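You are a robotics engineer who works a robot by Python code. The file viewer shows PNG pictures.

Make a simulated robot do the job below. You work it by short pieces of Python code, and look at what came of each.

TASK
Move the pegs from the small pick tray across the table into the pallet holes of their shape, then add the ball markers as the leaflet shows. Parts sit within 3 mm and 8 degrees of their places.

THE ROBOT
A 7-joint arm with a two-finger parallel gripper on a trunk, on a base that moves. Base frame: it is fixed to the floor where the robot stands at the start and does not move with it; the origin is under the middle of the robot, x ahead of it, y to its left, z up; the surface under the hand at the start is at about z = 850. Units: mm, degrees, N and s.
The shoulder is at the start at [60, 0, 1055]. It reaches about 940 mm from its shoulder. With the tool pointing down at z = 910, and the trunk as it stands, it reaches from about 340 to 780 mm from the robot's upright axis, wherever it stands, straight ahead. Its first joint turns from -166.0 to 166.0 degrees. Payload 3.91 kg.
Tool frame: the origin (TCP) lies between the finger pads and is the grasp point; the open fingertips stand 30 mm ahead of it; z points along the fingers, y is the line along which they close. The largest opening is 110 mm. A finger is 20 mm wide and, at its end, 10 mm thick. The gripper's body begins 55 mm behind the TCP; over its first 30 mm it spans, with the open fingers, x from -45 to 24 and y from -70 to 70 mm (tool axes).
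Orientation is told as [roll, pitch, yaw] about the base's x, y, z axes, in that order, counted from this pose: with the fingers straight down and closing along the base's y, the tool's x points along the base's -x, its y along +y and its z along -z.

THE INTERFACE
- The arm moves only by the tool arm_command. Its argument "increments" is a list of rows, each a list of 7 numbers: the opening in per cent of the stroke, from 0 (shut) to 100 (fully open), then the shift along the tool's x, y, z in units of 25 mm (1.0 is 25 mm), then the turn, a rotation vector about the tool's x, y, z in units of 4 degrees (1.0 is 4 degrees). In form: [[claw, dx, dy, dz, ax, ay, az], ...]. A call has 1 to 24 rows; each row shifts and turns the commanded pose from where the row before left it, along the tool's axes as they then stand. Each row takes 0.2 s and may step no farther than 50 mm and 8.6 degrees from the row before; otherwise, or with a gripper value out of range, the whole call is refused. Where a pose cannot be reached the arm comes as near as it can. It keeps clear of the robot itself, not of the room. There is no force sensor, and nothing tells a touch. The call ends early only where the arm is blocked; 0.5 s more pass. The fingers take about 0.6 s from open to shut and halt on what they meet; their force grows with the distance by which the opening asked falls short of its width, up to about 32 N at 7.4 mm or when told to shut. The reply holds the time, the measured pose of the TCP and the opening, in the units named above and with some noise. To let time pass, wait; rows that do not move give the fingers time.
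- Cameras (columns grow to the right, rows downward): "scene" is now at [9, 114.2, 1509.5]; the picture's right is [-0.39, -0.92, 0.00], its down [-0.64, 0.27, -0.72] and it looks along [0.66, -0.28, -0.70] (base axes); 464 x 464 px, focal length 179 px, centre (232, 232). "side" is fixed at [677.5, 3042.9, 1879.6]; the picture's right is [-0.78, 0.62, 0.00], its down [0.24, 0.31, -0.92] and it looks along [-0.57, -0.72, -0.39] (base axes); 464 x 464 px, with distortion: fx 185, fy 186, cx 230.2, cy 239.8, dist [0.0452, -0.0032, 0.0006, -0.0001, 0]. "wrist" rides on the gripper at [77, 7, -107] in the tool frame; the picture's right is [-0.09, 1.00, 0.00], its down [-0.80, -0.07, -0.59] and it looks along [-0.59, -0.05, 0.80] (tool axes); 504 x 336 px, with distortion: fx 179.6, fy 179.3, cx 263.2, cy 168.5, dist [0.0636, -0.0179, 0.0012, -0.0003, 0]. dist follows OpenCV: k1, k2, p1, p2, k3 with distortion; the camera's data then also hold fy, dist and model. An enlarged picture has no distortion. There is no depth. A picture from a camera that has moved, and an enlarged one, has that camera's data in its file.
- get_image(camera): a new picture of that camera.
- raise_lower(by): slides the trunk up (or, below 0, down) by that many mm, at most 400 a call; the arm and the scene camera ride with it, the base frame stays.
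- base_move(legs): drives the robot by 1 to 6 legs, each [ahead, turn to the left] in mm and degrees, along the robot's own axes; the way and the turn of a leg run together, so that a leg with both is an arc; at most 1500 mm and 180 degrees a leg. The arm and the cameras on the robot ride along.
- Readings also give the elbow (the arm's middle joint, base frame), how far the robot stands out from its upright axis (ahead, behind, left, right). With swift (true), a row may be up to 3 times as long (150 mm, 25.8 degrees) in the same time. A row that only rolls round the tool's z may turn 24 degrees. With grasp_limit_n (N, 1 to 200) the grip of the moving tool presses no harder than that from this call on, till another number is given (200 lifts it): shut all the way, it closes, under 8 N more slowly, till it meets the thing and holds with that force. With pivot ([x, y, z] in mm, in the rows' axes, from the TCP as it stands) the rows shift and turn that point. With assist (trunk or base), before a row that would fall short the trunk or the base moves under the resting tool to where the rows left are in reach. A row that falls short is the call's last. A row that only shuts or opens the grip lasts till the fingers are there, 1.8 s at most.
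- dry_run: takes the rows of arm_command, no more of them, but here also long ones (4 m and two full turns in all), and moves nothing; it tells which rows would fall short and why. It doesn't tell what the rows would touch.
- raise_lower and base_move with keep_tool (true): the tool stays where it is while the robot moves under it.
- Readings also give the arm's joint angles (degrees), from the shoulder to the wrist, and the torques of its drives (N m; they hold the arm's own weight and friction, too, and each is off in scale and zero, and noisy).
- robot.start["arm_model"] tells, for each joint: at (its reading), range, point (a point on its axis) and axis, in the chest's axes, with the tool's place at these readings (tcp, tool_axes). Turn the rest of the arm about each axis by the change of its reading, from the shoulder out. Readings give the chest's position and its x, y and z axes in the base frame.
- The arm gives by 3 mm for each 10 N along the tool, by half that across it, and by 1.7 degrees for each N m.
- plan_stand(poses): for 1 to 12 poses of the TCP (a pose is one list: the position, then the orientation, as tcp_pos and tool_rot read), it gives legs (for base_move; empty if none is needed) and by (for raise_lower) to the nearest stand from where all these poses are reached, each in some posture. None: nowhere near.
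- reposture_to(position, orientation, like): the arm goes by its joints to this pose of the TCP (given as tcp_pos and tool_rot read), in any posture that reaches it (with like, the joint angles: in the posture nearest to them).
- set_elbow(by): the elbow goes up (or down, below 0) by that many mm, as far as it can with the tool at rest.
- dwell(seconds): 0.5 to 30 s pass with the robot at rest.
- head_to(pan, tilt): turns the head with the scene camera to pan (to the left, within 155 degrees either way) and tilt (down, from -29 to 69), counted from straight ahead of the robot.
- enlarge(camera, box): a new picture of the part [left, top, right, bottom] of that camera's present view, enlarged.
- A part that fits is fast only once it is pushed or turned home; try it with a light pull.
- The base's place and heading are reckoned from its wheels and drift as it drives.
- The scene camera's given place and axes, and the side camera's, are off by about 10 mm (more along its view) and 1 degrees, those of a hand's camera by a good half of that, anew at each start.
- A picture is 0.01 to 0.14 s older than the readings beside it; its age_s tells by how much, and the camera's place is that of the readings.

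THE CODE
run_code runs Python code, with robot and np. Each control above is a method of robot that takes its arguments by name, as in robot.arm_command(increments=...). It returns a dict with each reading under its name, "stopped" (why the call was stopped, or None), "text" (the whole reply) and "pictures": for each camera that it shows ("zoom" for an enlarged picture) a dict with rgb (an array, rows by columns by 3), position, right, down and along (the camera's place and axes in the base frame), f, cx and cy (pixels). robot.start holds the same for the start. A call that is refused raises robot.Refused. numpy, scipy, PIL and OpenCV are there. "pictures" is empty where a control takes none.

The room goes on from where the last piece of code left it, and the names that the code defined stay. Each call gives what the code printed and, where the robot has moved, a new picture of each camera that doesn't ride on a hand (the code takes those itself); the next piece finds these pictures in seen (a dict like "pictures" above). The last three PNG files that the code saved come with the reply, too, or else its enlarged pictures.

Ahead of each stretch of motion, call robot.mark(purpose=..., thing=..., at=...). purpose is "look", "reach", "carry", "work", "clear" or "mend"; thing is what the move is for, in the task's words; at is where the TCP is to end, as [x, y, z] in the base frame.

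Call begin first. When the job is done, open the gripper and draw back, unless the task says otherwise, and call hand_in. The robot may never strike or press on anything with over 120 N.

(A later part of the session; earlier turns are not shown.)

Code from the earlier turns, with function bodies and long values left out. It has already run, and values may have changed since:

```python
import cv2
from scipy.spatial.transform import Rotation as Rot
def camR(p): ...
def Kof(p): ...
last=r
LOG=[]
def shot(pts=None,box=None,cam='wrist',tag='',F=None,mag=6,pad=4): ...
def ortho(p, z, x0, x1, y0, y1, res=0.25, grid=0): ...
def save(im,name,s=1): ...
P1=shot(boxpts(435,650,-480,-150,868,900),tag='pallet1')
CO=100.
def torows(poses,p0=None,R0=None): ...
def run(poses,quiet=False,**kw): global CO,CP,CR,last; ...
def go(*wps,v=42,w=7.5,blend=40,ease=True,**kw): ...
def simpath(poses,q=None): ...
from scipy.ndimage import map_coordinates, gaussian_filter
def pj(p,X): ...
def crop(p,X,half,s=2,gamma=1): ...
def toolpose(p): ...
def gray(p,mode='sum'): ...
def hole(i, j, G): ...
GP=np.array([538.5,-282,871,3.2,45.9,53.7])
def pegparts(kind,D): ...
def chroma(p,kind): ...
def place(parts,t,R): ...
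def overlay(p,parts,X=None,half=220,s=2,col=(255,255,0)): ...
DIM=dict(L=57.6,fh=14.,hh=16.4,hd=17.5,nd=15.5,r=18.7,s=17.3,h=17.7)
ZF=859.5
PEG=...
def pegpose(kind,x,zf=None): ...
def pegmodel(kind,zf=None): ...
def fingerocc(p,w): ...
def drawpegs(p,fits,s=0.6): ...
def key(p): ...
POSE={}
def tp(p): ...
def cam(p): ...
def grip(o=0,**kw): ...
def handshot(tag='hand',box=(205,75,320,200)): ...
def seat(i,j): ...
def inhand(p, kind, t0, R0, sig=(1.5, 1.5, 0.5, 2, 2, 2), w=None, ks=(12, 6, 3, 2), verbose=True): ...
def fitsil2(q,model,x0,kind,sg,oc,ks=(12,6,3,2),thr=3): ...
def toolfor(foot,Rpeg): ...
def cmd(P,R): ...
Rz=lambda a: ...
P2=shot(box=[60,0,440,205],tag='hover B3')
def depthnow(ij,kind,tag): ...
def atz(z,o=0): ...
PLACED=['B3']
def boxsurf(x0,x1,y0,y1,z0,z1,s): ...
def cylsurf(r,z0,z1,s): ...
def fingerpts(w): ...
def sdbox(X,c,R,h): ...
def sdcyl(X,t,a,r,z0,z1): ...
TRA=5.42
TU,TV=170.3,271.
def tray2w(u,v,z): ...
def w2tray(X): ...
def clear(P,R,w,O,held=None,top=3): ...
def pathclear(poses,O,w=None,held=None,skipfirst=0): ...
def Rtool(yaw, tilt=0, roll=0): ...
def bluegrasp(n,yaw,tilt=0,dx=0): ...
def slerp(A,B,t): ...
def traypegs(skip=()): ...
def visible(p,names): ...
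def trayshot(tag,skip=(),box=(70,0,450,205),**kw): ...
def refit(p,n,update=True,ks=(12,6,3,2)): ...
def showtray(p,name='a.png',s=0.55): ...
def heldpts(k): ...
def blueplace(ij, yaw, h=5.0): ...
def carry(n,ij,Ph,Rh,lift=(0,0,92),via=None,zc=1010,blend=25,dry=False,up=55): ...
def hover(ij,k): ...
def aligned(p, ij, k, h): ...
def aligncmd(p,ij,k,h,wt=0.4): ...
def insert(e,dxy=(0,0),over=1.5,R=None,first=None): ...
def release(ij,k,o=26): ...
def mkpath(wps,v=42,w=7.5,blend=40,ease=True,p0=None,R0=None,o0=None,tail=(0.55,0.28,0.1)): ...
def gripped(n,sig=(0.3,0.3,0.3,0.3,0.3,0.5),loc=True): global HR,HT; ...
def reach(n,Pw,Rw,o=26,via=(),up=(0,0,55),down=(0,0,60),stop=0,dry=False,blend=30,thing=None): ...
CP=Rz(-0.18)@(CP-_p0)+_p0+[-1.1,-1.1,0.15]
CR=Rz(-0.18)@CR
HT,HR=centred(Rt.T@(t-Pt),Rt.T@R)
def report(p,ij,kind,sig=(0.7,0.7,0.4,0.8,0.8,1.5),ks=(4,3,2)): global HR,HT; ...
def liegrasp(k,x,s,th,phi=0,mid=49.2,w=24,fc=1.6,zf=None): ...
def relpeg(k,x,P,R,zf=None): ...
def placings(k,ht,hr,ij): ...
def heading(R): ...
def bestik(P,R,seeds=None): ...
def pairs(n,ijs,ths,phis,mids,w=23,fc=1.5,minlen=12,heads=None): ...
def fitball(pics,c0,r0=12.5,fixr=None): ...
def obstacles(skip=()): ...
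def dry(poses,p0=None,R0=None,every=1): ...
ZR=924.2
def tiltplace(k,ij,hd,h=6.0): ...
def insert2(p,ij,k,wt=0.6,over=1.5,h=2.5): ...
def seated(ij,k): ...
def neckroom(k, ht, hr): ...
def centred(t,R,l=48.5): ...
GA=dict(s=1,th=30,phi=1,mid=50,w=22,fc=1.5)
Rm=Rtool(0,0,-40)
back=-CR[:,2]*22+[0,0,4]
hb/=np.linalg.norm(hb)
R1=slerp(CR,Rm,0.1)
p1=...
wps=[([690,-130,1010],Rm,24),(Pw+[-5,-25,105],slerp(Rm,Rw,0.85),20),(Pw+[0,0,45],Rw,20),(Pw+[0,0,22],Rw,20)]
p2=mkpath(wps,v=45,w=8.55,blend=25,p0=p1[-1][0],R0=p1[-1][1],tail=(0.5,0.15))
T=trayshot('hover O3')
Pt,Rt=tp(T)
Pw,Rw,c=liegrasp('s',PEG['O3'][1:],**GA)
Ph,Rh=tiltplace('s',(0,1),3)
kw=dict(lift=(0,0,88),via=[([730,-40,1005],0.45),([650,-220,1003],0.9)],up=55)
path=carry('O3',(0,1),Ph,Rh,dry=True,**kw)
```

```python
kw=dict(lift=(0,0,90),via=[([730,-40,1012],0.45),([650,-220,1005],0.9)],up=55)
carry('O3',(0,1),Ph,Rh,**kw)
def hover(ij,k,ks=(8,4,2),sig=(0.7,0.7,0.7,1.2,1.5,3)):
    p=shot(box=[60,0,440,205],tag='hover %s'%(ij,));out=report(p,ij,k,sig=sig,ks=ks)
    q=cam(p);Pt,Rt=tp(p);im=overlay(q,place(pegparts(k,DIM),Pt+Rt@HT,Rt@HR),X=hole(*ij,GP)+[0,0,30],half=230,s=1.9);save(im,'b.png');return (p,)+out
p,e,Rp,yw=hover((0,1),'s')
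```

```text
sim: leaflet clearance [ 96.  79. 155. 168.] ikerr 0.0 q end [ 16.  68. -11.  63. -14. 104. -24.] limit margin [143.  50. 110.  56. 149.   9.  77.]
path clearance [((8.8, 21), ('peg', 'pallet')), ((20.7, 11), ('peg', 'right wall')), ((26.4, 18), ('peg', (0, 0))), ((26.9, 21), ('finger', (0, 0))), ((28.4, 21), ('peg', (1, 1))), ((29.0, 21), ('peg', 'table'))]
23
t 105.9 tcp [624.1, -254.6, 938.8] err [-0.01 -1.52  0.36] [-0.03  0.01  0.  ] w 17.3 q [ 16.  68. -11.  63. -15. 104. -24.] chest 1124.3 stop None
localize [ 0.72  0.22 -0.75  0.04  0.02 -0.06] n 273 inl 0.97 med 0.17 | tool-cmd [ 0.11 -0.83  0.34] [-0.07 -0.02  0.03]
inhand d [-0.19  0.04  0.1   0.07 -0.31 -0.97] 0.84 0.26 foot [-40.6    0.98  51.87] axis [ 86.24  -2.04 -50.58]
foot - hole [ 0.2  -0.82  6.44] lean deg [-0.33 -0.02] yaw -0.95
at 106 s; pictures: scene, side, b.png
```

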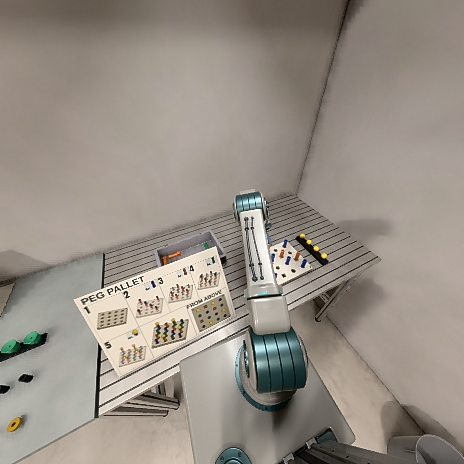

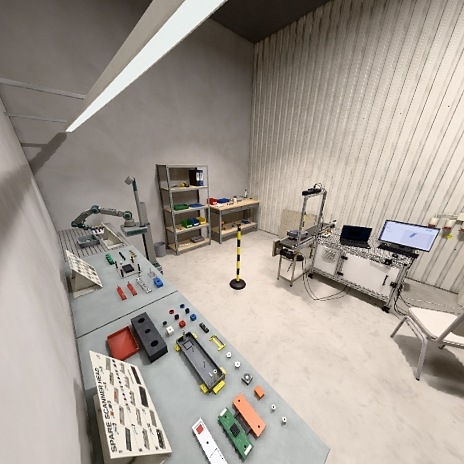

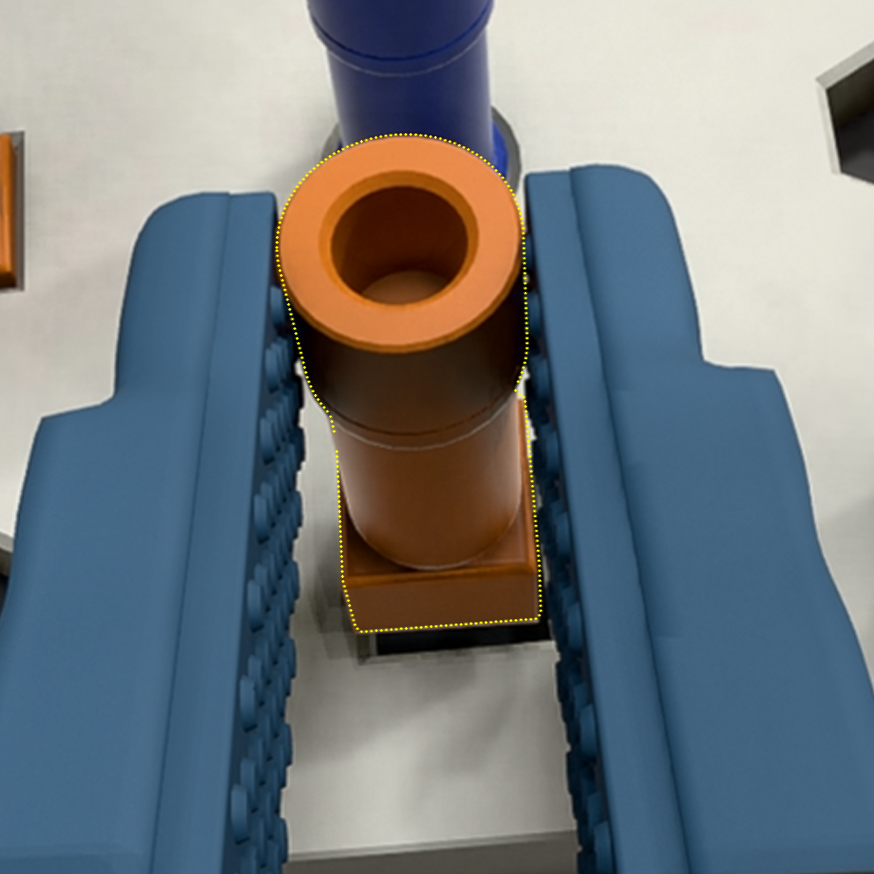

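```python
insert2(p,(0,1),'s',over=1.2)
p,e=seated((0,1),'s')
assert e[2]<-10
release((0,1),'s',24)
# table height: the height at which the slot lines agree between views
pv=[l for l in LOG if l.get('tag') in('hover (2, 3)','hover (0, 0)','hover B3','hover (0, 1)','hover (3, 0)','hover (1, 2)')]
def prof(q,z,y0,y1,xs):
    ys=np.arange(y0,y1,2.);X,Y=np.meshgrid(xs,ys,indexing='ij');X=X-(Y+285)*np.tan(np.radians(3.3))
    uv=pj(q,np.stack([X,Y,0*X+z],-1));return map_coordinates(gray(q,'sum'),[uv[...,1],uv[...,0]],order=1,mode='nearest').mean(1)
xs=np.arange(500,610,0.1)
for z in (850,851,852,853,854,855,856):
    out=[]
    for q,(y0,y1) in((cam(P1),(-450,-425)),(cam(P2),(-440,-420))):
        g=prof(q,z,y0,y1,xs);g=gaussian_filter(g,60)-g;lab=g>0.45*g.max();from scipy.ndimage import label,center_of_mass
        L_,n_=label(lab);out.append([round(xs[0]+0.1*center_of_mass(L_==i+1)[0],1) for i in range(n_) if (L_==i+1).sum()>30])
    print(z,[list(map(float,o_)) for o_ in out])
ov=[l for l in LOG if l.get('tag')=='grip B4'][0]
save(ortho(cam(ov),ZF+9,700,815,130,265,0.125,10),'a.png')
```

```text
t 107.3 tcp [623.4, -253.6, 922.1] err [-0.88 -1.43  2.  ] [0.18 0.29 0.11] w 17.3 q [ 16.  70. -11.  62. -15. 103. -24.] chest 1124.3 stop None
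localize [ 1.2   0.16 -0.12  0.02 -0.07  0.01] n 255 inl 0.9 med 0.19 | tool-cmd [ 0.03 -0.52  1.51] [0.17 0.16 0.06]
in foot - hole (if not slipped) [ -0.23   0.22 -10.52] [0.36, -22.83, -1.25, -6.18, -0.31, 0.66, 0.02]
t 107.9 tcp [623.4, -253.8, 919.5] err [-0.88 -1.63 -0.6 ] [0.18 0.29 0.11] w 26.2 q [ 16.  70. -11.  62. -15. 103. -24.] chest 1124.2 stop None
850 [[513.7, 553.7, 593.7], [513.6, 553.6, 593.6]]
851 [[513.6, 553.5, 593.4], [513.8, 553.6, 593.4]]
852 [[513.5, 553.3, 593.2], [513.9, 553.5, 593.1]]
853 [[513.4, 553.1, 592.9], [514.0, 553.4, 592.9]]
854 [[513.3, 553.0, 592.6], [514.2, 553.4, 592.6]]
855 [[513.2, 552.8, 592.4], [514.4, 553.4, 592.4]]
856 [[513.1, 552.6, 592.0], [514.5, 553.3, 592.2]]
at 108 s; pictures: scene, side, b.png, a.png
```

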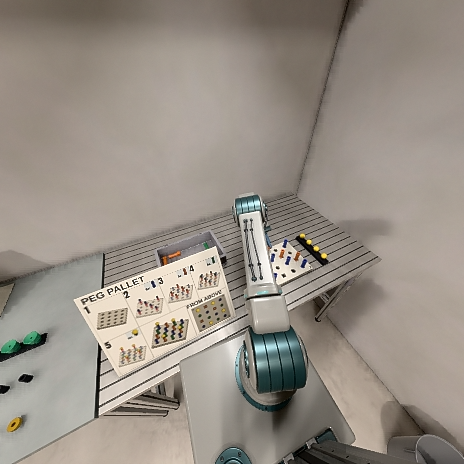

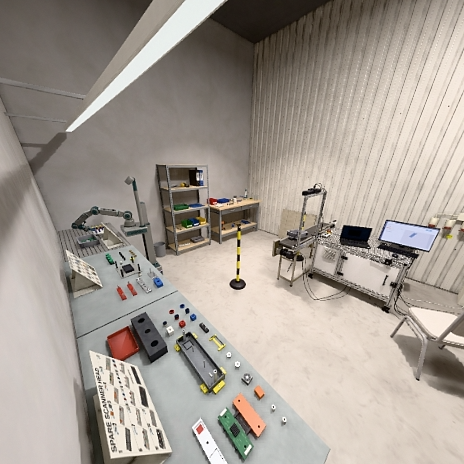

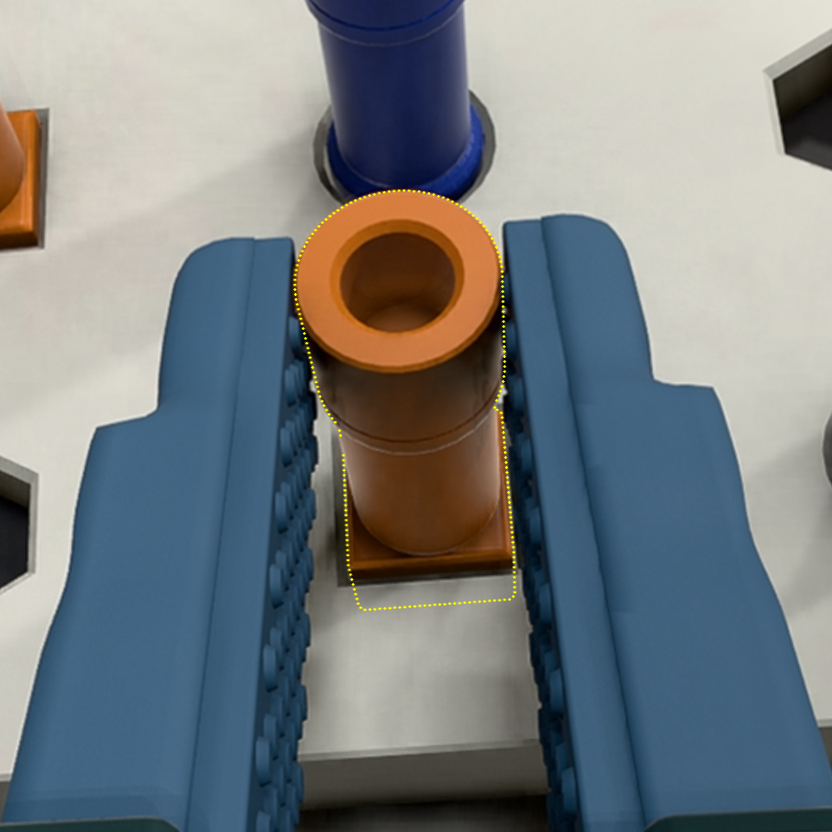

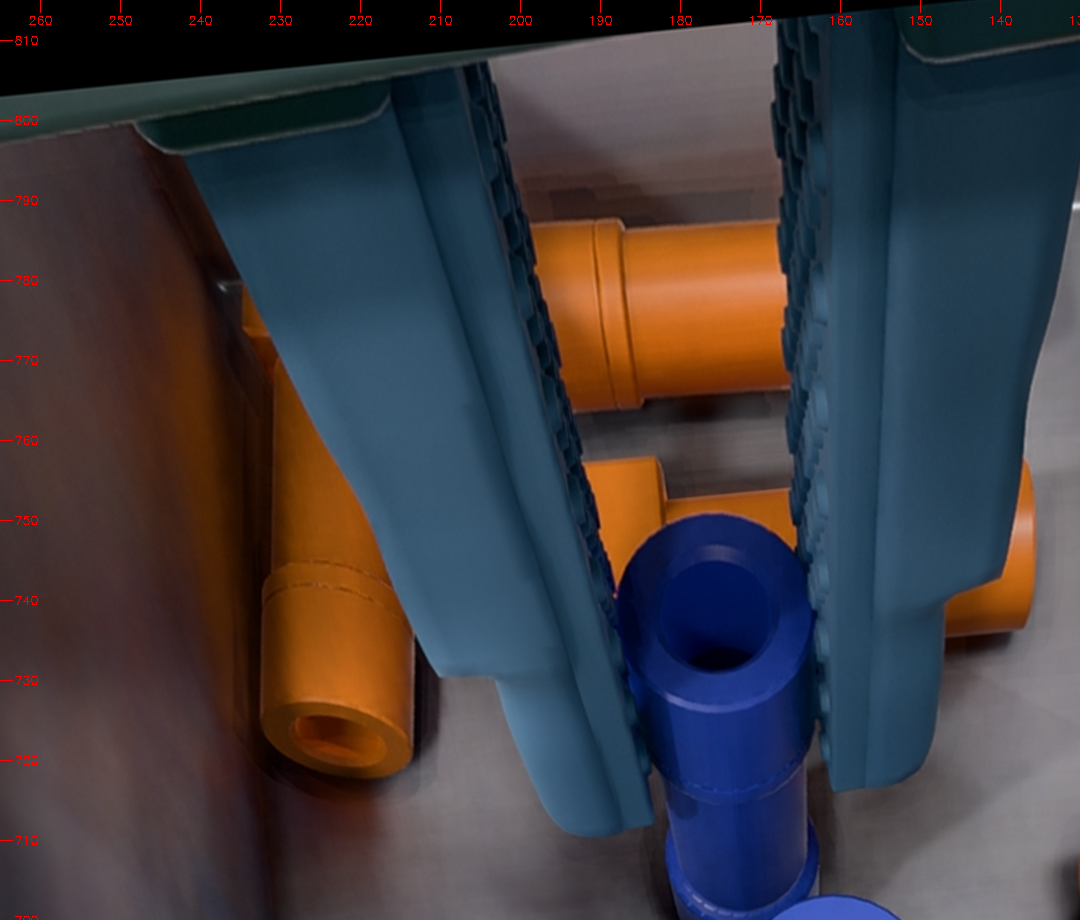

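```python
ZT=850.3
def hookpose(uv,zc,yaw,tilt,roll,w,corner):
    # corner: the fingertip's inner corner (tool x, sign of y) that is put at tray point uv, height zc
    R=Rtool(yaw,tilt,roll);return tray2w(uv[0],uv[1],zc)-R@[corner[0],corner[1]*w/2,30],R
for n in traypegs(): print(n,w2tray(PEG[n][1:])[:2],round(PEG[n][3]-TRA,1))
O=obstacles(['table'])
for zc in (873.5,872.5):
    Pk,Rk=hookpose((141,259.6),zc,TRA,-15,-15,22,(-10,1));print(zc,clear(Pk,Rk,22,O,top=6))
print(clear(Pk+Rz(TRA)@[0,-13,0],Rk,22,obstacles(['table','O5']),top=4))
inw=Rz(TRA)@[0,-1,0]
Pg=Pk+[0,0,14]+inw*1.5
path=mkpath([(CP+[0,0,50],None,CO),([720,-60,1000],slerp(CR,Rk,0.55),20),(Pg+[0,0,70]+inw*25,Rk,20),(Pg,Rk,20)],blend=30)
simpath(path);pathclear(path,obstacles());print(len(path));dry(path,every=2)
```

```text
O4 [151.99 174.78] 88.4
O5 [160.53 250.9 ] 173.8
G1 [54.92 94.55] -94.6
G2 [13.5  19.54] -3.3
G3 [92.71 39.78] 0.5
G4 [20.38 82.88] 101.6
G5 [ 58.96 260.16] -148.9
873.5 [(0.6, 'finger', 'O5'), (1.7, 'finger', 'left wall'), (4.5, 'finger', 'O4'), (6.2, 'finger', 'floor'), (7.7, 'body', 'far wall'), (13.5, 'finger', 'far wall')]
872.5 [(0.0, 'finger', 'O5'), (1.7, 'finger', 'left wall'), (4.2, 'finger', 'O4'), (5.2, 'finger', 'floor'), (6.7, 'body', 'far wall'), (13.1, 'finger', 'far wall')]
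[(3.9, 'finger', 'O4'), (5.2, 'finger', 'floor'), (6.7, 'body', 'far wall'), (13.1, 'finger', 'far wall')]
sim: leaflet clearance [ 97.  95. 170. 152.] ikerr 0.0 q end [-12.  59.   6.  69.  14.  65.   4.] limit margin [148.  51. 136.  61. 149.  10. 148.]
path clearance [((3.2, 16), ('finger', 'left wall')), ((3.8, 0), ('finger', (0, 1))), ((8.9, 16), ('finger', 'O4')), ((10.2, 16), ('finger', 'O5')), ((18.5, 16), ('finger', 'far wall')), ((19.2, 16), ('finger', 'floor'))]
17
dry: every row is in reach
at 108 s; pictures: scene, side
```

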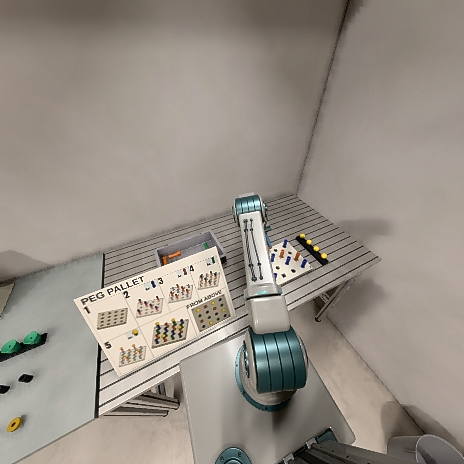

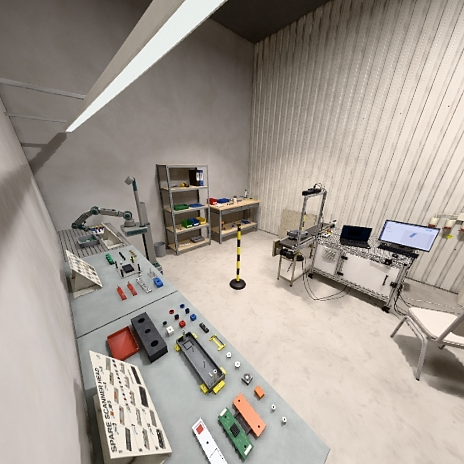

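```python
Pg=Pk+[0,0,14]+inw*2.5
path=mkpath([(CP+[0,0,50],None,CO),([720,-60,1000],slerp(CR,Rk,0.55),19.5),(Pg+[0,0,70]+inw*25,Rk,19.5),(Pg,Rk,19.5)],blend=30)
robot.mark(purpose='reach',thing='orange peg',at=list(map(float,Pk)));run(path)
T=trayshot('hover O5');refit(T,'O5');refit(T,'O4')
def drawtray(im,q,s=1):
    for z in (ZF,ZR):
        for (u0,v0),(u1,v1) in(((0,0),(TU,0)),((TU,0),(TU,TV)),((TU,TV),(0,TV)),((0,TV),(0,0))):
            X=np.array([tray2w(u0+(u1-u0)*t,v0+(v1-v0)*t,z) for t in np.linspace(0,1,120)]);X=X[((X-q['position'])@camR(q))[:,2]>30]
            if len(X):
                for u,v in pj(q,X)*s:
                    if abs(u)<5000 and abs(v)<5000:cv2.circle(im,(int(round(u)),int(round(v))),1,(255,0,0),-1)
    return im
def showtray(p,name='a.png',s=0.55): save(drawtray(drawpegs(cam(p),{n:pegmodel(PEG[n][0])(PEG[n][1:]) for n in visible(p,traypegs())},s),cam(p),s),name)
showtray(T)
c=crop(cam(T),tray2w(135,255,872),260,1.8,0.7);save(drawtray(c['rgb'].copy(),c),'b.png')
```

```text
t 111.8 tcp [759.3, 207.4, 914.1] err [ 0.46 -0.89 -0.23] [-0.04  0.4  -0.32] w 21.6 q [-12.  59.   4.  68.  15.  66.   4.] chest 1124.1 stop None
seen ['O4', 'O5', 'G5']
localize [ 1.41 -1.38 -0.47  0.05 -0.09  0.09] n 347 inl 0.62 med 0.73 | tool-cmd [ 0.86 -1.86  0.8 ] [-0.11  0.22 -0.11]
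refit O5 [-0.1  -0.04  0.08] 0.52 0.93
refit O4 [0.16 0.   0.88] 0.83 0.35
at 112 s; pictures: scene, side, a.png, b.png
```

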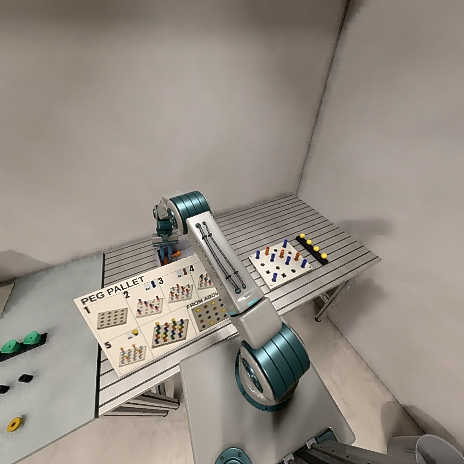

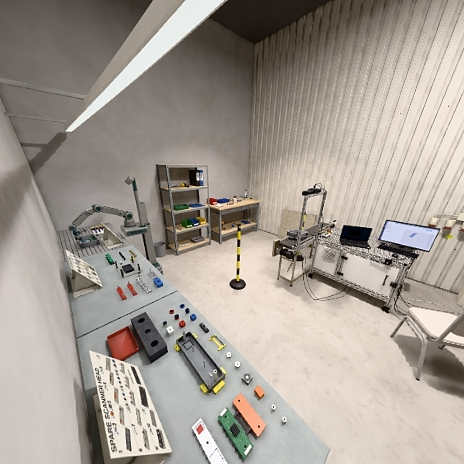

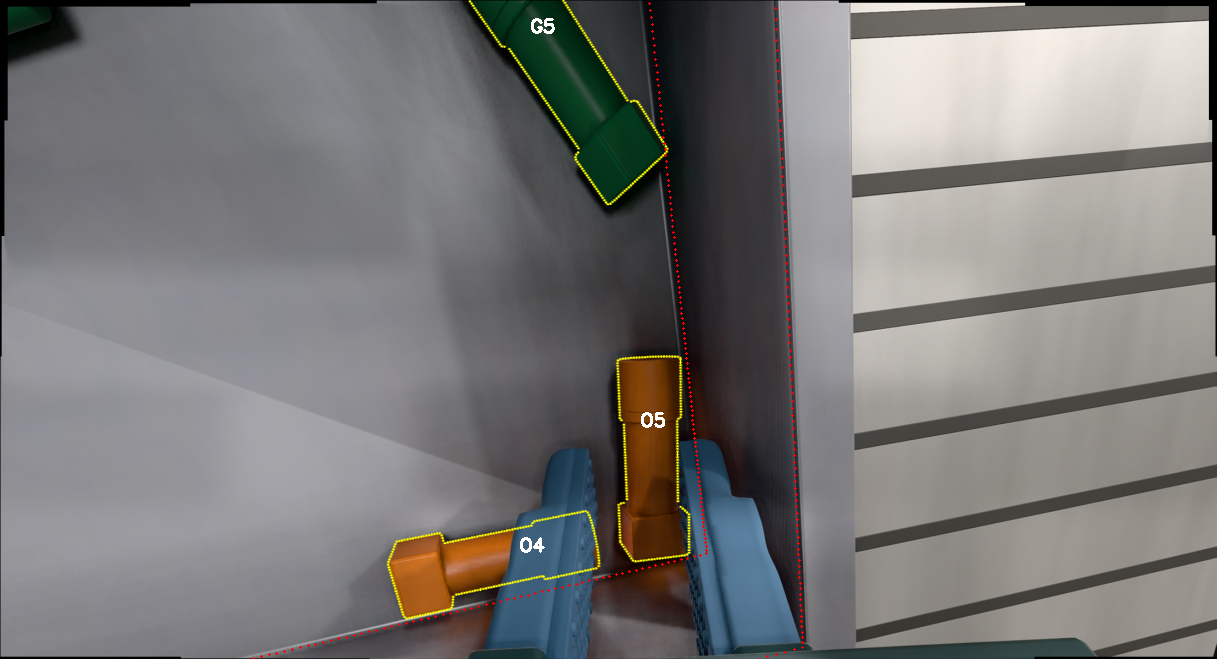

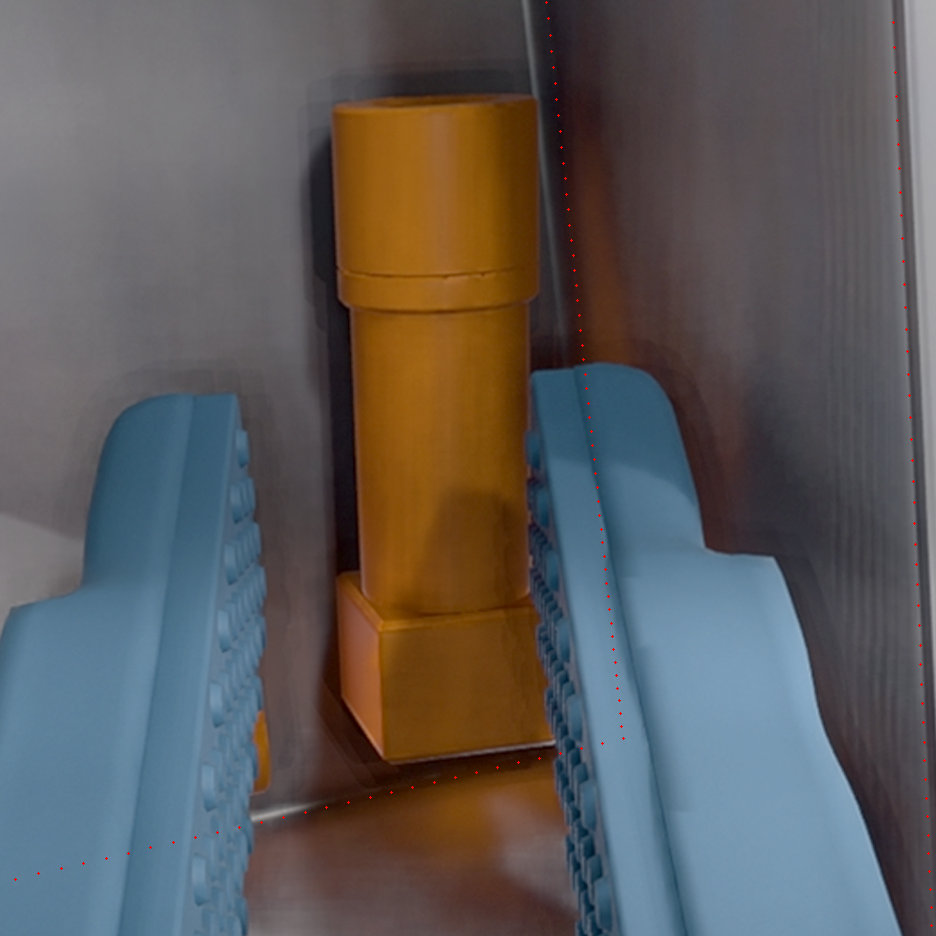

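```python
Pt,Rt=tp(T);d=Pt-CP
Pc=Pk-0.5*d*[1,1,0]+[0,0,0.3]
robot.mark(purpose='work',thing='orange peg',at=list(map(float,Pc+inw*13)))
run([(Pc+[0,0,7]+inw*0.6,Rk,CO),(Pc+[0,0,2.2],Rk,CO),(Pc,Rk,CO)])
T=trayshot('hook O5',skip=['O5']);Pt,Rt=tp(T);cpt=Pt+Rt@[-10,last['gripper_width']/2,30];print('corner',w2tray(cpt)[:2],cpt[2])
assert cpt[2]<874.8
run([(Pc+inw*s,Rk,CO) for s in (2,5.5,9.5,13)])
T=trayshot('drawn O5',skip=['O5','O4'])
showtray(T)
```

```text
t 112.8 tcp [759.1, 212.4, 902.1] err [0.93 0.69 1.47] [-0.11  0.19 -0.29] w 21.7 q [-12.  60.   4.  68.  15.  65.   4.] chest 1124.1 stop None
seen ['O4', 'G5']
localize [ 0.77 -0.54  0.09 -0.04 -0.07  0.14] n 218 inl 0.77 med 0.43 | tool-cmd [ 0.32 -1.37  0.87] [-0.22  0.22 -0.07]
corner [140.75 258.93] 873.5570100488947
t 114.0 tcp [759.5, 198.6, 899.8] err [ 0.1  -0.16 -0.83] [-0.12  0.29 -0.19] w 21.7 q [-11.  60.   4.  69.  15.  65.   3.] chest 1124.1 stop None
seen ['G5']
localize [ 0.8  -0.66 -0.47 -0.   -0.03  0.01] n 40 inl 0.82 med 0.14 | tool-cmd [-0.37 -1.48 -0.67] [-0.22  0.2  -0.14]
at 114 s; pictures: scene, side, a.png
```

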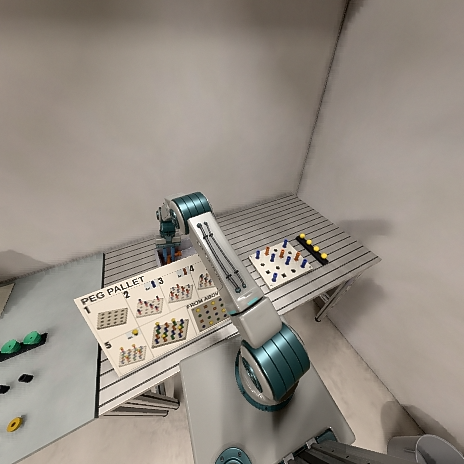

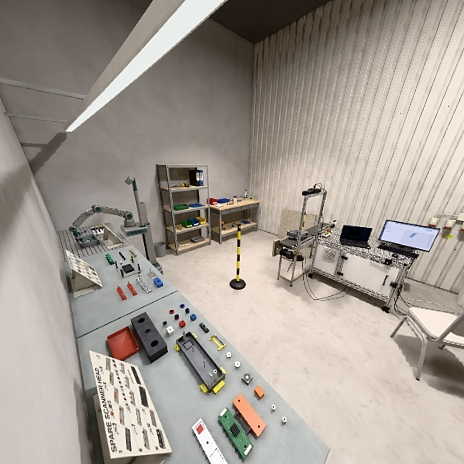

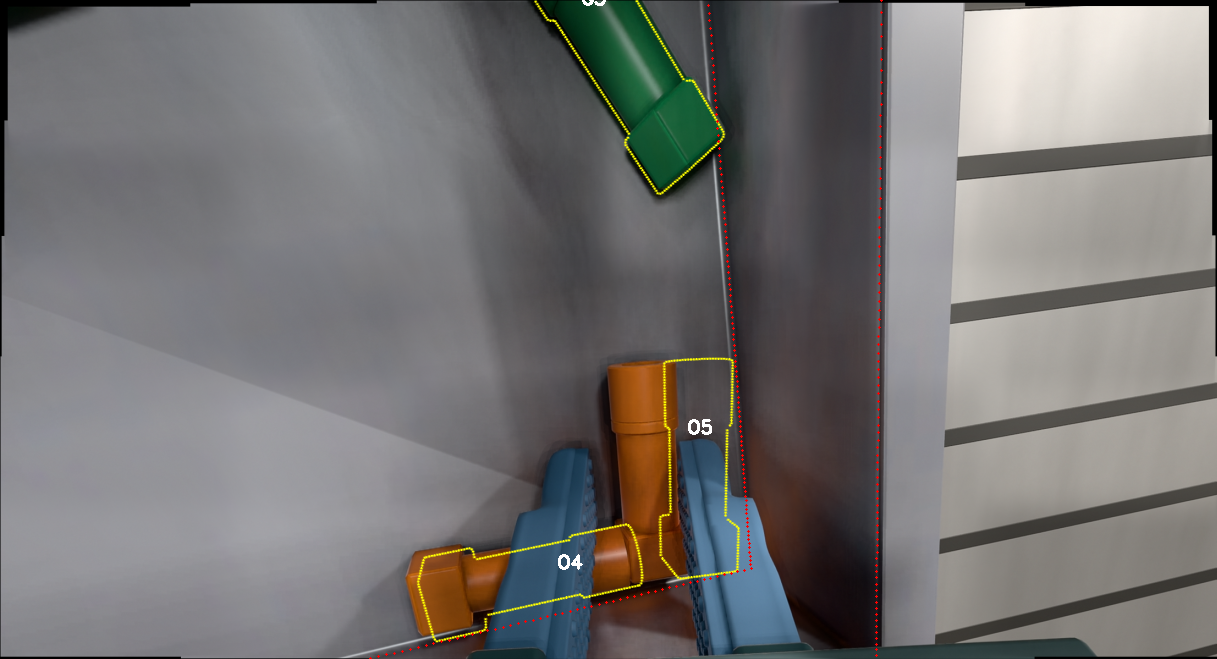

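```python
PEG['O5'][1:]=list(np.array(PEG['O5'][1:])+[*(inw[:2]*14),5]);PEG['O4'][1:]=list(np.array(PEG['O4'][1:])+[*(inw[:2]*3.5),0])
for _ in range(2):refit(T,'O5',ks=(20,10,5,2));refit(T,'O4',ks=(10,5,2))
showtray(T)
for n in('O5','O4'): print(n,w2tray(PEG[n][1:])[:2],round(PEG[n][3]-TRA,1))
for th,phi,mid in [(-10,0,28),(-10,4,28),(-10,-4,28),(0,0,28),(0,4,29),(-5,4,29),(-5,-4,29),(5,4,29)]:
    Pw,Rw,c=liegrasp('s',PEG['O5'][1:],1,th,phi,mid,21.6,2) if th>=0 else (None,None,None)
    if Pw is None: continue
    print(th,phi,mid,c,Rw[:,2],neckroom('s',*relpeg('s',PEG['O5'][1:],Pw,Rw)),clear(Pw,Rw,21.6,obstacles(['O5','floor','table']),top=3))
```

```text
refit O5 [-1.76  0.7  -2.99] 0.66 0.55
refit O4 [-2.27  0.42 -1.99] 0.59 0.29
refit O5 [-0. -0. -0.] 0.65 0.56
refit O4 [-0.  0. -0.] 0.59 0.3
O5 [158.74 237.73] 175.8
O4 [149.93 171.9 ] 87.3
0 0 28 (np.float64(6.9), np.float64(20.0)) [ 0.  0. -1.] (np.float64(4.5), np.float64(2.8)) [(3.7, 'finger', 'O4'), (4.8, 'finger', 'left wall'), (22.1, 'body', 'left wall')]
0 4 29 (np.float64(5.4), np.float64(20.0)) [ 0.   -0.07 -1.  ] (np.float64(5.5), np.float64(1.8)) [(0.9, 'finger', 'left wall'), (4.7, 'finger', 'O4'), (20.5, 'body', 'left wall')]
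5 4 29 (np.float64(4.6), np.float64(20.1)) [ 0.09 -0.07 -0.99] (np.float64(5.1), np.float64(1.4)) [(0.6, 'finger', 'left wall'), (4.5, 'finger', 'O4'), (19.1, 'body', 'left wall')]
at 114 s; pictures: a.png
```

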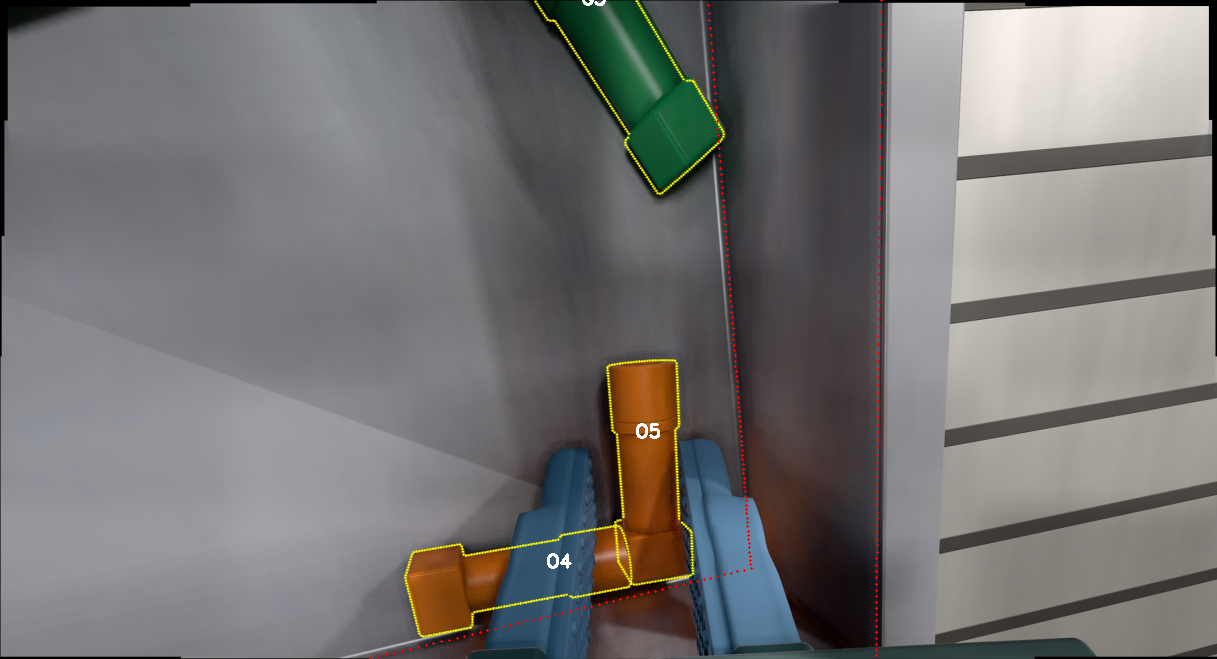

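```python
GA=dict(s=1,th=5,phi=-1,mid=28.5,w=21.6,fc=3.0)
Pw,Rw,c=liegrasp('s',PEG['O5'][1:],**GA);Pt,Rt=tp(T);d=Pt-CP
print(c,neckroom('s',*relpeg('s',PEG['O5'][1:],Pw,Rw)),clear(Pw,Rw,21.6,obstacles(['O5','floor','table']),top=3))
def tippath(P1,R1,n,lift=0,o=None,ref=(0,0,30),ts=None,side=(0,0,0)):
    # the point ref (between the fingertips) runs straight, with an arch of height lift
    a=CP+CR@ref;b=P1+R1@ref;out=[]
    for t in (ts if ts is not None else np.arange(1,n+1)/n):
        R=slerp(CR,R1,t);out.append((a+(b-a)*t+(np.array([0,0,lift])+side)*np.sin(np.pi*t)-R@ref,R,CO if o is None else o))
    return out
path=tippath(Pw-0.6*d,Rw,4,lift=2,ts=(0.25,0.55,0.85,1))
OFF=d.copy();pathclear(path,obstacles(['table']),w=21.6);OFF=np.zeros(3)
robot.mark(purpose='reach',thing='orange peg',at=list(map(float,Pw)));run(path);grip(0)
G_=gripped('O5',sig=(1,1,1,1.5,1.5,3));print(neckroom('s',HT,HR))
```

```text
(np.float64(4.7), np.float64(20.1)) (np.float64(4.6), np.float64(1.9)) [(4.1, 'finger', 'O4'), (4.9, 'finger', 'left wall'), (22.5, 'body', 'left wall')]
path clearance [((0.3, 0), ('finger', 'O5')), ((2.7, 3), ('finger', 'floor')), ((3.7, 0), ('finger', 'O4')), ((5.5, 3), ('finger', 'left wall')), ((10.5, 0), ('body', 'far wall')), ((17.0, 0), ('finger', 'far wall'))]
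t 115.3 tcp [749.2, 209.0, 892.9] err [ 0.19 -0.04 -0.97] [ 0.09  0.2  -0.16] w 21.6 q [-25.  51.  -6.  87.   7.  37.  15.] chest 1124.1 stop None
t 115.8 tcp [749.1, 208.6, 891.8] err [ 0.09 -0.44 -2.07] [-0.01  0.1   0.03] w 14.5 q [-25.  51.  -6.  87.   7.  37.  14.] chest 1124.1 stop None
seen ['O4']
localize [ 0.14  0.62  0.94 -0.05 -0.01  0.05] n 83 inl 0.77 med 0.61 | tool-cmd [-0.45 -0.75 -1.02] [-0.13  0.22  0.09]
prior foot [-28.77  -0.13  27.12] head [19.56 -0.05 23.08]
inhand d [ 0.94  0.1   0.01 -0.41  1.26 -2.03] 0.92 0.3 foot [-28.74  -0.29  27.25] axis [ 99.44   0.64 -10.53]
(np.float64(4.8), np.float64(1.4))
at 116 s; pictures: scene, side, a.png
```

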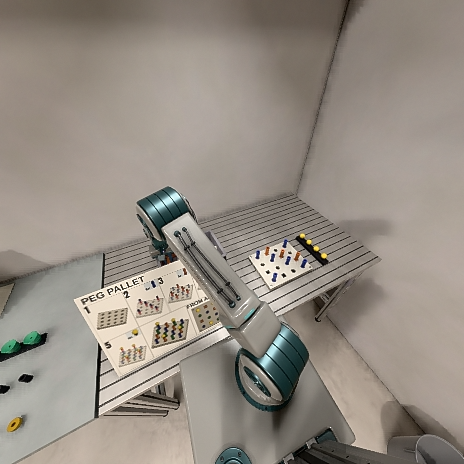

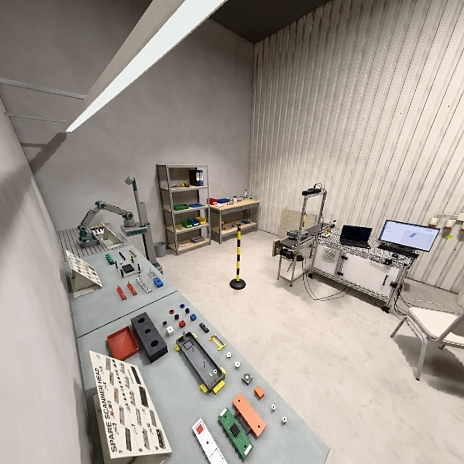

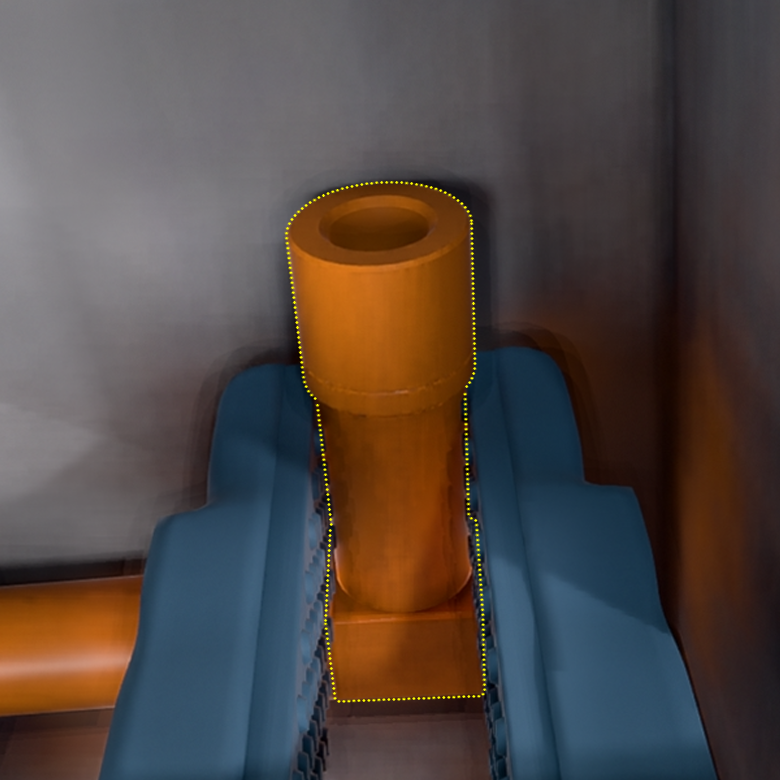

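```python
_obs1=obstacles
ONT={}
def obstacles(skip=()):
    O=_obs1(skip)
    if 'table' in O:O['table']=lambda X:X[:,2]-ZT
    return O
Pt,Rt=tp(G_);t,R=pegpose('s',PEG['O5'][1:]);HT,HR=centred(Rt.T@(t-Pt),Rt.T@R,28)
def setdownpose(k,x,gap=0.3):
    t,R=pegpose(k,x,ZT);return toolfor(t+[0,0,gap],R)
for spot,th in [((811,-135,178),42),((811,-135,170),42),((811,-135,170),45)]:
    Ps,Rs=setdownpose('s',spot);O=obstacles(['O5'])
    path=mkpath([(CP+[0,1,88],None,0),([Ps[0]-5,-60,985],Rs,0),(Ps+[0,0,70],Rs,0),(Ps,Rs,0)],blend=25);q=simpath(path)
    Pw,Rw,c=liegrasp('s',spot,1,th,0,49.8,25,1.3,ZT);print(c,clear(Pw,Rw,25,obstacles(['O5','table']),top=3))
    p2=mkpath([(Pw,Rw,23)],p0=Ps,R0=Rs);q=simpath(p2,q)
    ht,hr=relpeg('s',spot,Pw,Rw,ZT)
    for ij in((2,0),(3,1)):
        Pp,Rp,_=min(placings('s',ht,hr,ij),key=lambda o:abs(heading(o[1])-3));print(ij,clear(Pp,Rp,25,O,top=2))
    p3=mkpath([(Pw+[0,0,80],slerp(Rw,Rp,0.15),0),(Pp+[0,0,75],Rp,0),(Pp,Rp,0)],p0=Pw,R0=Rw);simpath(p3,q)
```

```text
sim: leaflet clearance [144.  89. 148. 113.] ikerr 0.0 q end [ 10.  53.  -5.  85.  10.  38. -18.] limit margin [139.  65. 140.  55. 154.  70. 154.]
(np.float64(1.2), np.float64(15.2)) [(17.9, 'body', 'right wall'), (27.1, 'body', 'pallet'), (28.6, 'body', 'near wall')]
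sim: leaflet clearance [153.  95. 107. 178.] ikerr 0.0 q end [ 38.  50.  25. 116.   5. -23. -32.] limit margin [126.  66. 122.  31. 150.  83. 140.]
(2, 0) [(11.1, 'body', (0, 0)), (18.8, 'body', (0, 1))]
(3, 1) [(11.1, 'body', (1, 1)), (18.8, 'body', (1, 2))]
sim: leaflet clearance [170.  93. 104. 141.] ikerr 0.0 q end [ 15.  50. -19. 102. -12.  70. -28.] limit margin [129.  68. 124.  32. 148.  39. 139.]
sim: leaflet clearance [142.  89. 148. 113.] ikerr 0.0 q end [  8.  53.  -7.  85.  11.  38. -11.] limit margin [139.  65. 138.  55. 153.  70. 157.]
(np.float64(1.2), np.float64(15.2)) [(1.7, 'body', 'right wall'), (23.7, 'body', 'near wall'), (35.6, 'finger', 'right wall')]
sim: leaflet clearance [150.  62.  88. 166.] ikerr 0.0 q end [ 25.  47.  13. 117.   8. -26. -18.] limit margin [139.  66. 134.  30. 150.  83. 153.]
(2, 0) [(11.1, 'body', (0, 0)), (18.8, 'body', (0, 1))]
(3, 1) [(11.1, 'body', (1, 1)), (18.8, 'body', (1, 2))]
sim: leaflet clearance [167.  65.  84. 124.] ikerr 0.0 q end [ 14.  51. -21. 102. -11.  70. -29.] limit margin [141.  67. 125.  31. 148.  40. 142.]
sim: leaflet clearance [142.  89. 148. 113.] ikerr 0.0 q end [  8.  53.  -7.  85.  11.  38. -11.] limit margin [139.  65. 138.  55. 153.  70. 157.]
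(np.float64(0.7), np.float64(15.1)) [(-0.1, 'body', 'right wall'), (23.8, 'body', 'near wall'), (34.9, 'finger', 'right wall')]
sim: leaflet clearance [151.  61.  84. 168.] ikerr 0.0 q end [ 26.  48.  15. 118.   7. -31. -18.] limit margin [138.  66. 132.  29. 150.  83. 153.]
(2, 0) [(15.6, 'body', (0, 0)), (20.7, 'finger', (1, 1))]
(3, 1) [(15.6, 'body', (1, 1)), (20.2, 'finger', (3, 0))]
sim: leaflet clearance [176.  62.  81. 124.] ikerr 0.0 q end [ 15.  49. -20. 104. -11.  67. -29.] limit margin [140.  69. 126.  29. 148.  42. 142.]
at 116 s; pictures: none, as the robot has not moved
```

```python
spot=(811,-137,179)
Ps,Rs=setdownpose('s',spot,0.6)
path=mkpath([(CP+[0,1,88],None,0),([Ps[0]-5,-50,988],Rs,0),(Ps+[0,0,60],Rs,0),(Ps,Rs,0)],blend=25);simpath(path);pathclear(path[:-1],obstacles(['O5']),w=15,held=heldpts('s'),skipfirst=1)
robot.mark(purpose='carry',thing='orange peg',at=list(map(float,Ps)));run(path)
print(last['joint torques'])
robot.mark(purpose='clear',thing='orange peg',at=list(map(float,Ps)));grip(24)
PLACED.append('O5')
def tablefit(k,x0,tag='table',ks=(14,7,3,2),name='a.png',freez=False):
    p=shot(box=[60,0,450,205],tag=tag);chroma(p,k)
    # tool pose: mean of the camera's reading, the arm's reading and the command
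    P0,R0=toolpose(p);Pm=(P0+np.array(last['tcp_pos'])+CP)/3;POSE[key(p)]=np.r_[Pm-P0,0,0,0];p['tool']=tp(p)
    oc=fingerocc(p,last['gripper_width']);PP=pegparts(k,DIM)
    def model(x):
        t,R=pegpose(k,x[:3],ZT);return place(PP,t+[0,0,x[3]],R)
    x,g,m=fitsil2(cam(p),model,np.r_[x0,0],k,np.array([5,5,5,0.4]),oc,ks);print('table fit',x-np.r_[x0,0],g,m,'tool-cmd',Pm-CP)
    save(overlay(cam(p),model(x),half=300,s=1.4),name);return p,x
p,xs_=tablefit('s',spot)
```

```text
sim: leaflet clearance [145.  89. 148. 113.] ikerr 0.0 q end [ 11.  53.  -5.  84.   9.  38. -20.] limit margin [139.  65. 140.  56. 155.  69. 152.]
path clearance [((4.7, 13), ('peg', 'table')), ((7.2, 1), ('finger', 'left wall')), ((7.2, 13), ('finger', 'table')), ((10.2, 1), ('peg', 'far wall')), ((19.1, 1), ('peg', 'left wall')), ((23.7, 9), ('finger', 'right wall'))]
t 119.2 tcp [780.6, -136.3, 884.3] err [ 0.53  0.43 -0.1 ] [ 0.02 -0.02  0.01] w 14.5 q [ 11.  53.  -4.  84.   8.  38. -19.] chest 1124.1 stop None
[0.22, -22.24, 0.2, -7.22, 0.05, -0.02, 0.06]
t 119.8 tcp [780.8, -136.1, 884.1] err [ 0.73  0.63 -0.3 ] [ 0.02 -0.02  0.01] w 26.8 q [ 11.  53.  -4.  84.   8.  38. -19.] chest 1124.1 stop None
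table fit [ 0.97  0.35 -0.24 -1.13] 0.89 0.46 tool-cmd [ 0.2   0.12 -0.29]
at 120 s; pictures: scene, side, a.png
```

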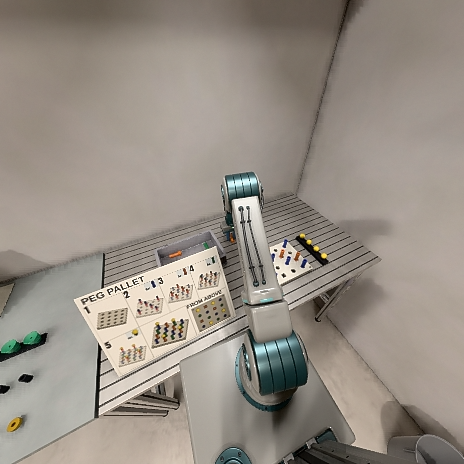

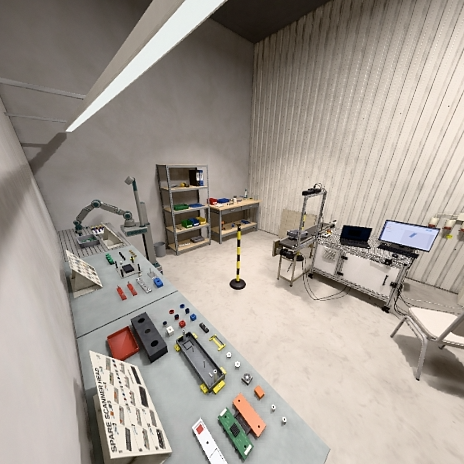

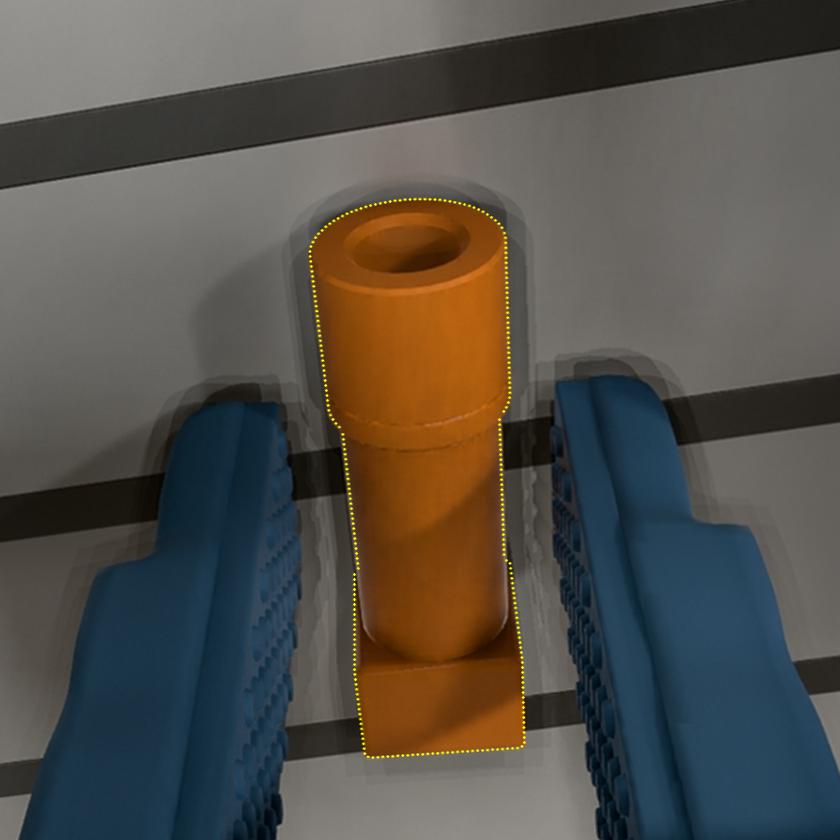

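```python
def tablefit(k,x0,tag='table',ks=(14,7,3,2),name='a.png',p=None):
    p=shot(box=[60,0,450,205],tag=tag) if p is None else p;chroma(p,k)
    P0,R0=toolpose(p);Pm=(P0+np.array(last['tcp_pos'])+CP)/3;POSE[key(p)]=np.r_[Pm-P0,0,0,0];p['tool']=tp(p)
    oc=fingerocc(p,last['gripper_width']);model=pegmodel(k,ZT)
    x,g,m=fitsil2(cam(p),model,np.array(x0,float),k,np.array([5,5,5.]),oc,ks);print('table fit',x-np.array(x0),g,m,'tool-cmd',Pm-CP)
    save(overlay(cam(p),model(x),half=300,s=1.4),name);return p,x
p,xs_=tablefit('s',spot,p=p)
def regrasp(k,x,th=41,mid=49.8,o=23,lift=4,fc=1.6,dry_=False):
    Pw,Rw,c=liegrasp(k,x,1,th,0,mid,25,fc,ZT);ang=np.degrees(Rot.from_matrix(CR.T@Rw).magnitude())
    n=int(np.ceil(ang/7.5+0.6));wt=np.r_[0.6,np.ones(n-1),0.5,0.15];ts=np.cumsum(wt)/wt.sum()
    path=tippath(Pw,Rw,n,lift=lift,ts=ts,o=o);simpath(path);pathclear(path,obstacles(),w=26);print(c,len(path))
    if not dry_:
        robot.mark(purpose='reach',thing={'s':'orange peg','h':'green peg'}[k],at=list(map(float,Pw)));run(path)
    return Pw,Rw
Pw,Rw=regrasp('s',xs_,o=24)
p,x2=tablefit('s',xs_,name='b.png')
Pt,Rt=tp(p);t,R=pegpose('s',x2,ZT);print('head in tool',Rt.T@(t+R[:,2]*49.2-Pt),'planned',Rw.T@(pegpose('s',xs_,ZT)[0]+R[:,2]*49.2-Pw))
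```

```text
table fit [ 0.45  0.39 -0.22] 0.66 0.61 tool-cmd [ 0.2   0.12 -0.29]
sim: leaflet clearance [155.  99. 112. 180.] ikerr 0.0 q end [ 38.  50.  25. 116.   5. -21. -32.] limit margin [126.  67. 122.  31. 151.  82. 139.]
path clearance [((1.6, 7), ('finger', 'table')), ((21.7, 7), ('body', 'right wall')), ((26.0, 7), ('body', 'pallet')), ((32.2, 7), ('body', 'near wall')), ((41.8, 7), ('body', 'table')), ((45.2, 5), ('body', (0, 0)))]
(np.float64(0.9), np.float64(14.7)) 8
t 121.8 tcp [748.3, -135.2, 879.1] err [-0.21  0.07 -2.  ] [-0.07  0.3  -0.15] w 26.8 q [ 38.  50.  25. 115.   6. -21. -33.] chest 1125.1 stop None
table fit [1.07 0.14 0.14] 0.74 0.34 tool-cmd [-0.06  0.17 -0.4 ]
head in tool [ 2.73 -0.12 26.04] planned [ 4.01 -0.12 25.58]
at 122 s; pictures: scene, side, a.png, b.png
```

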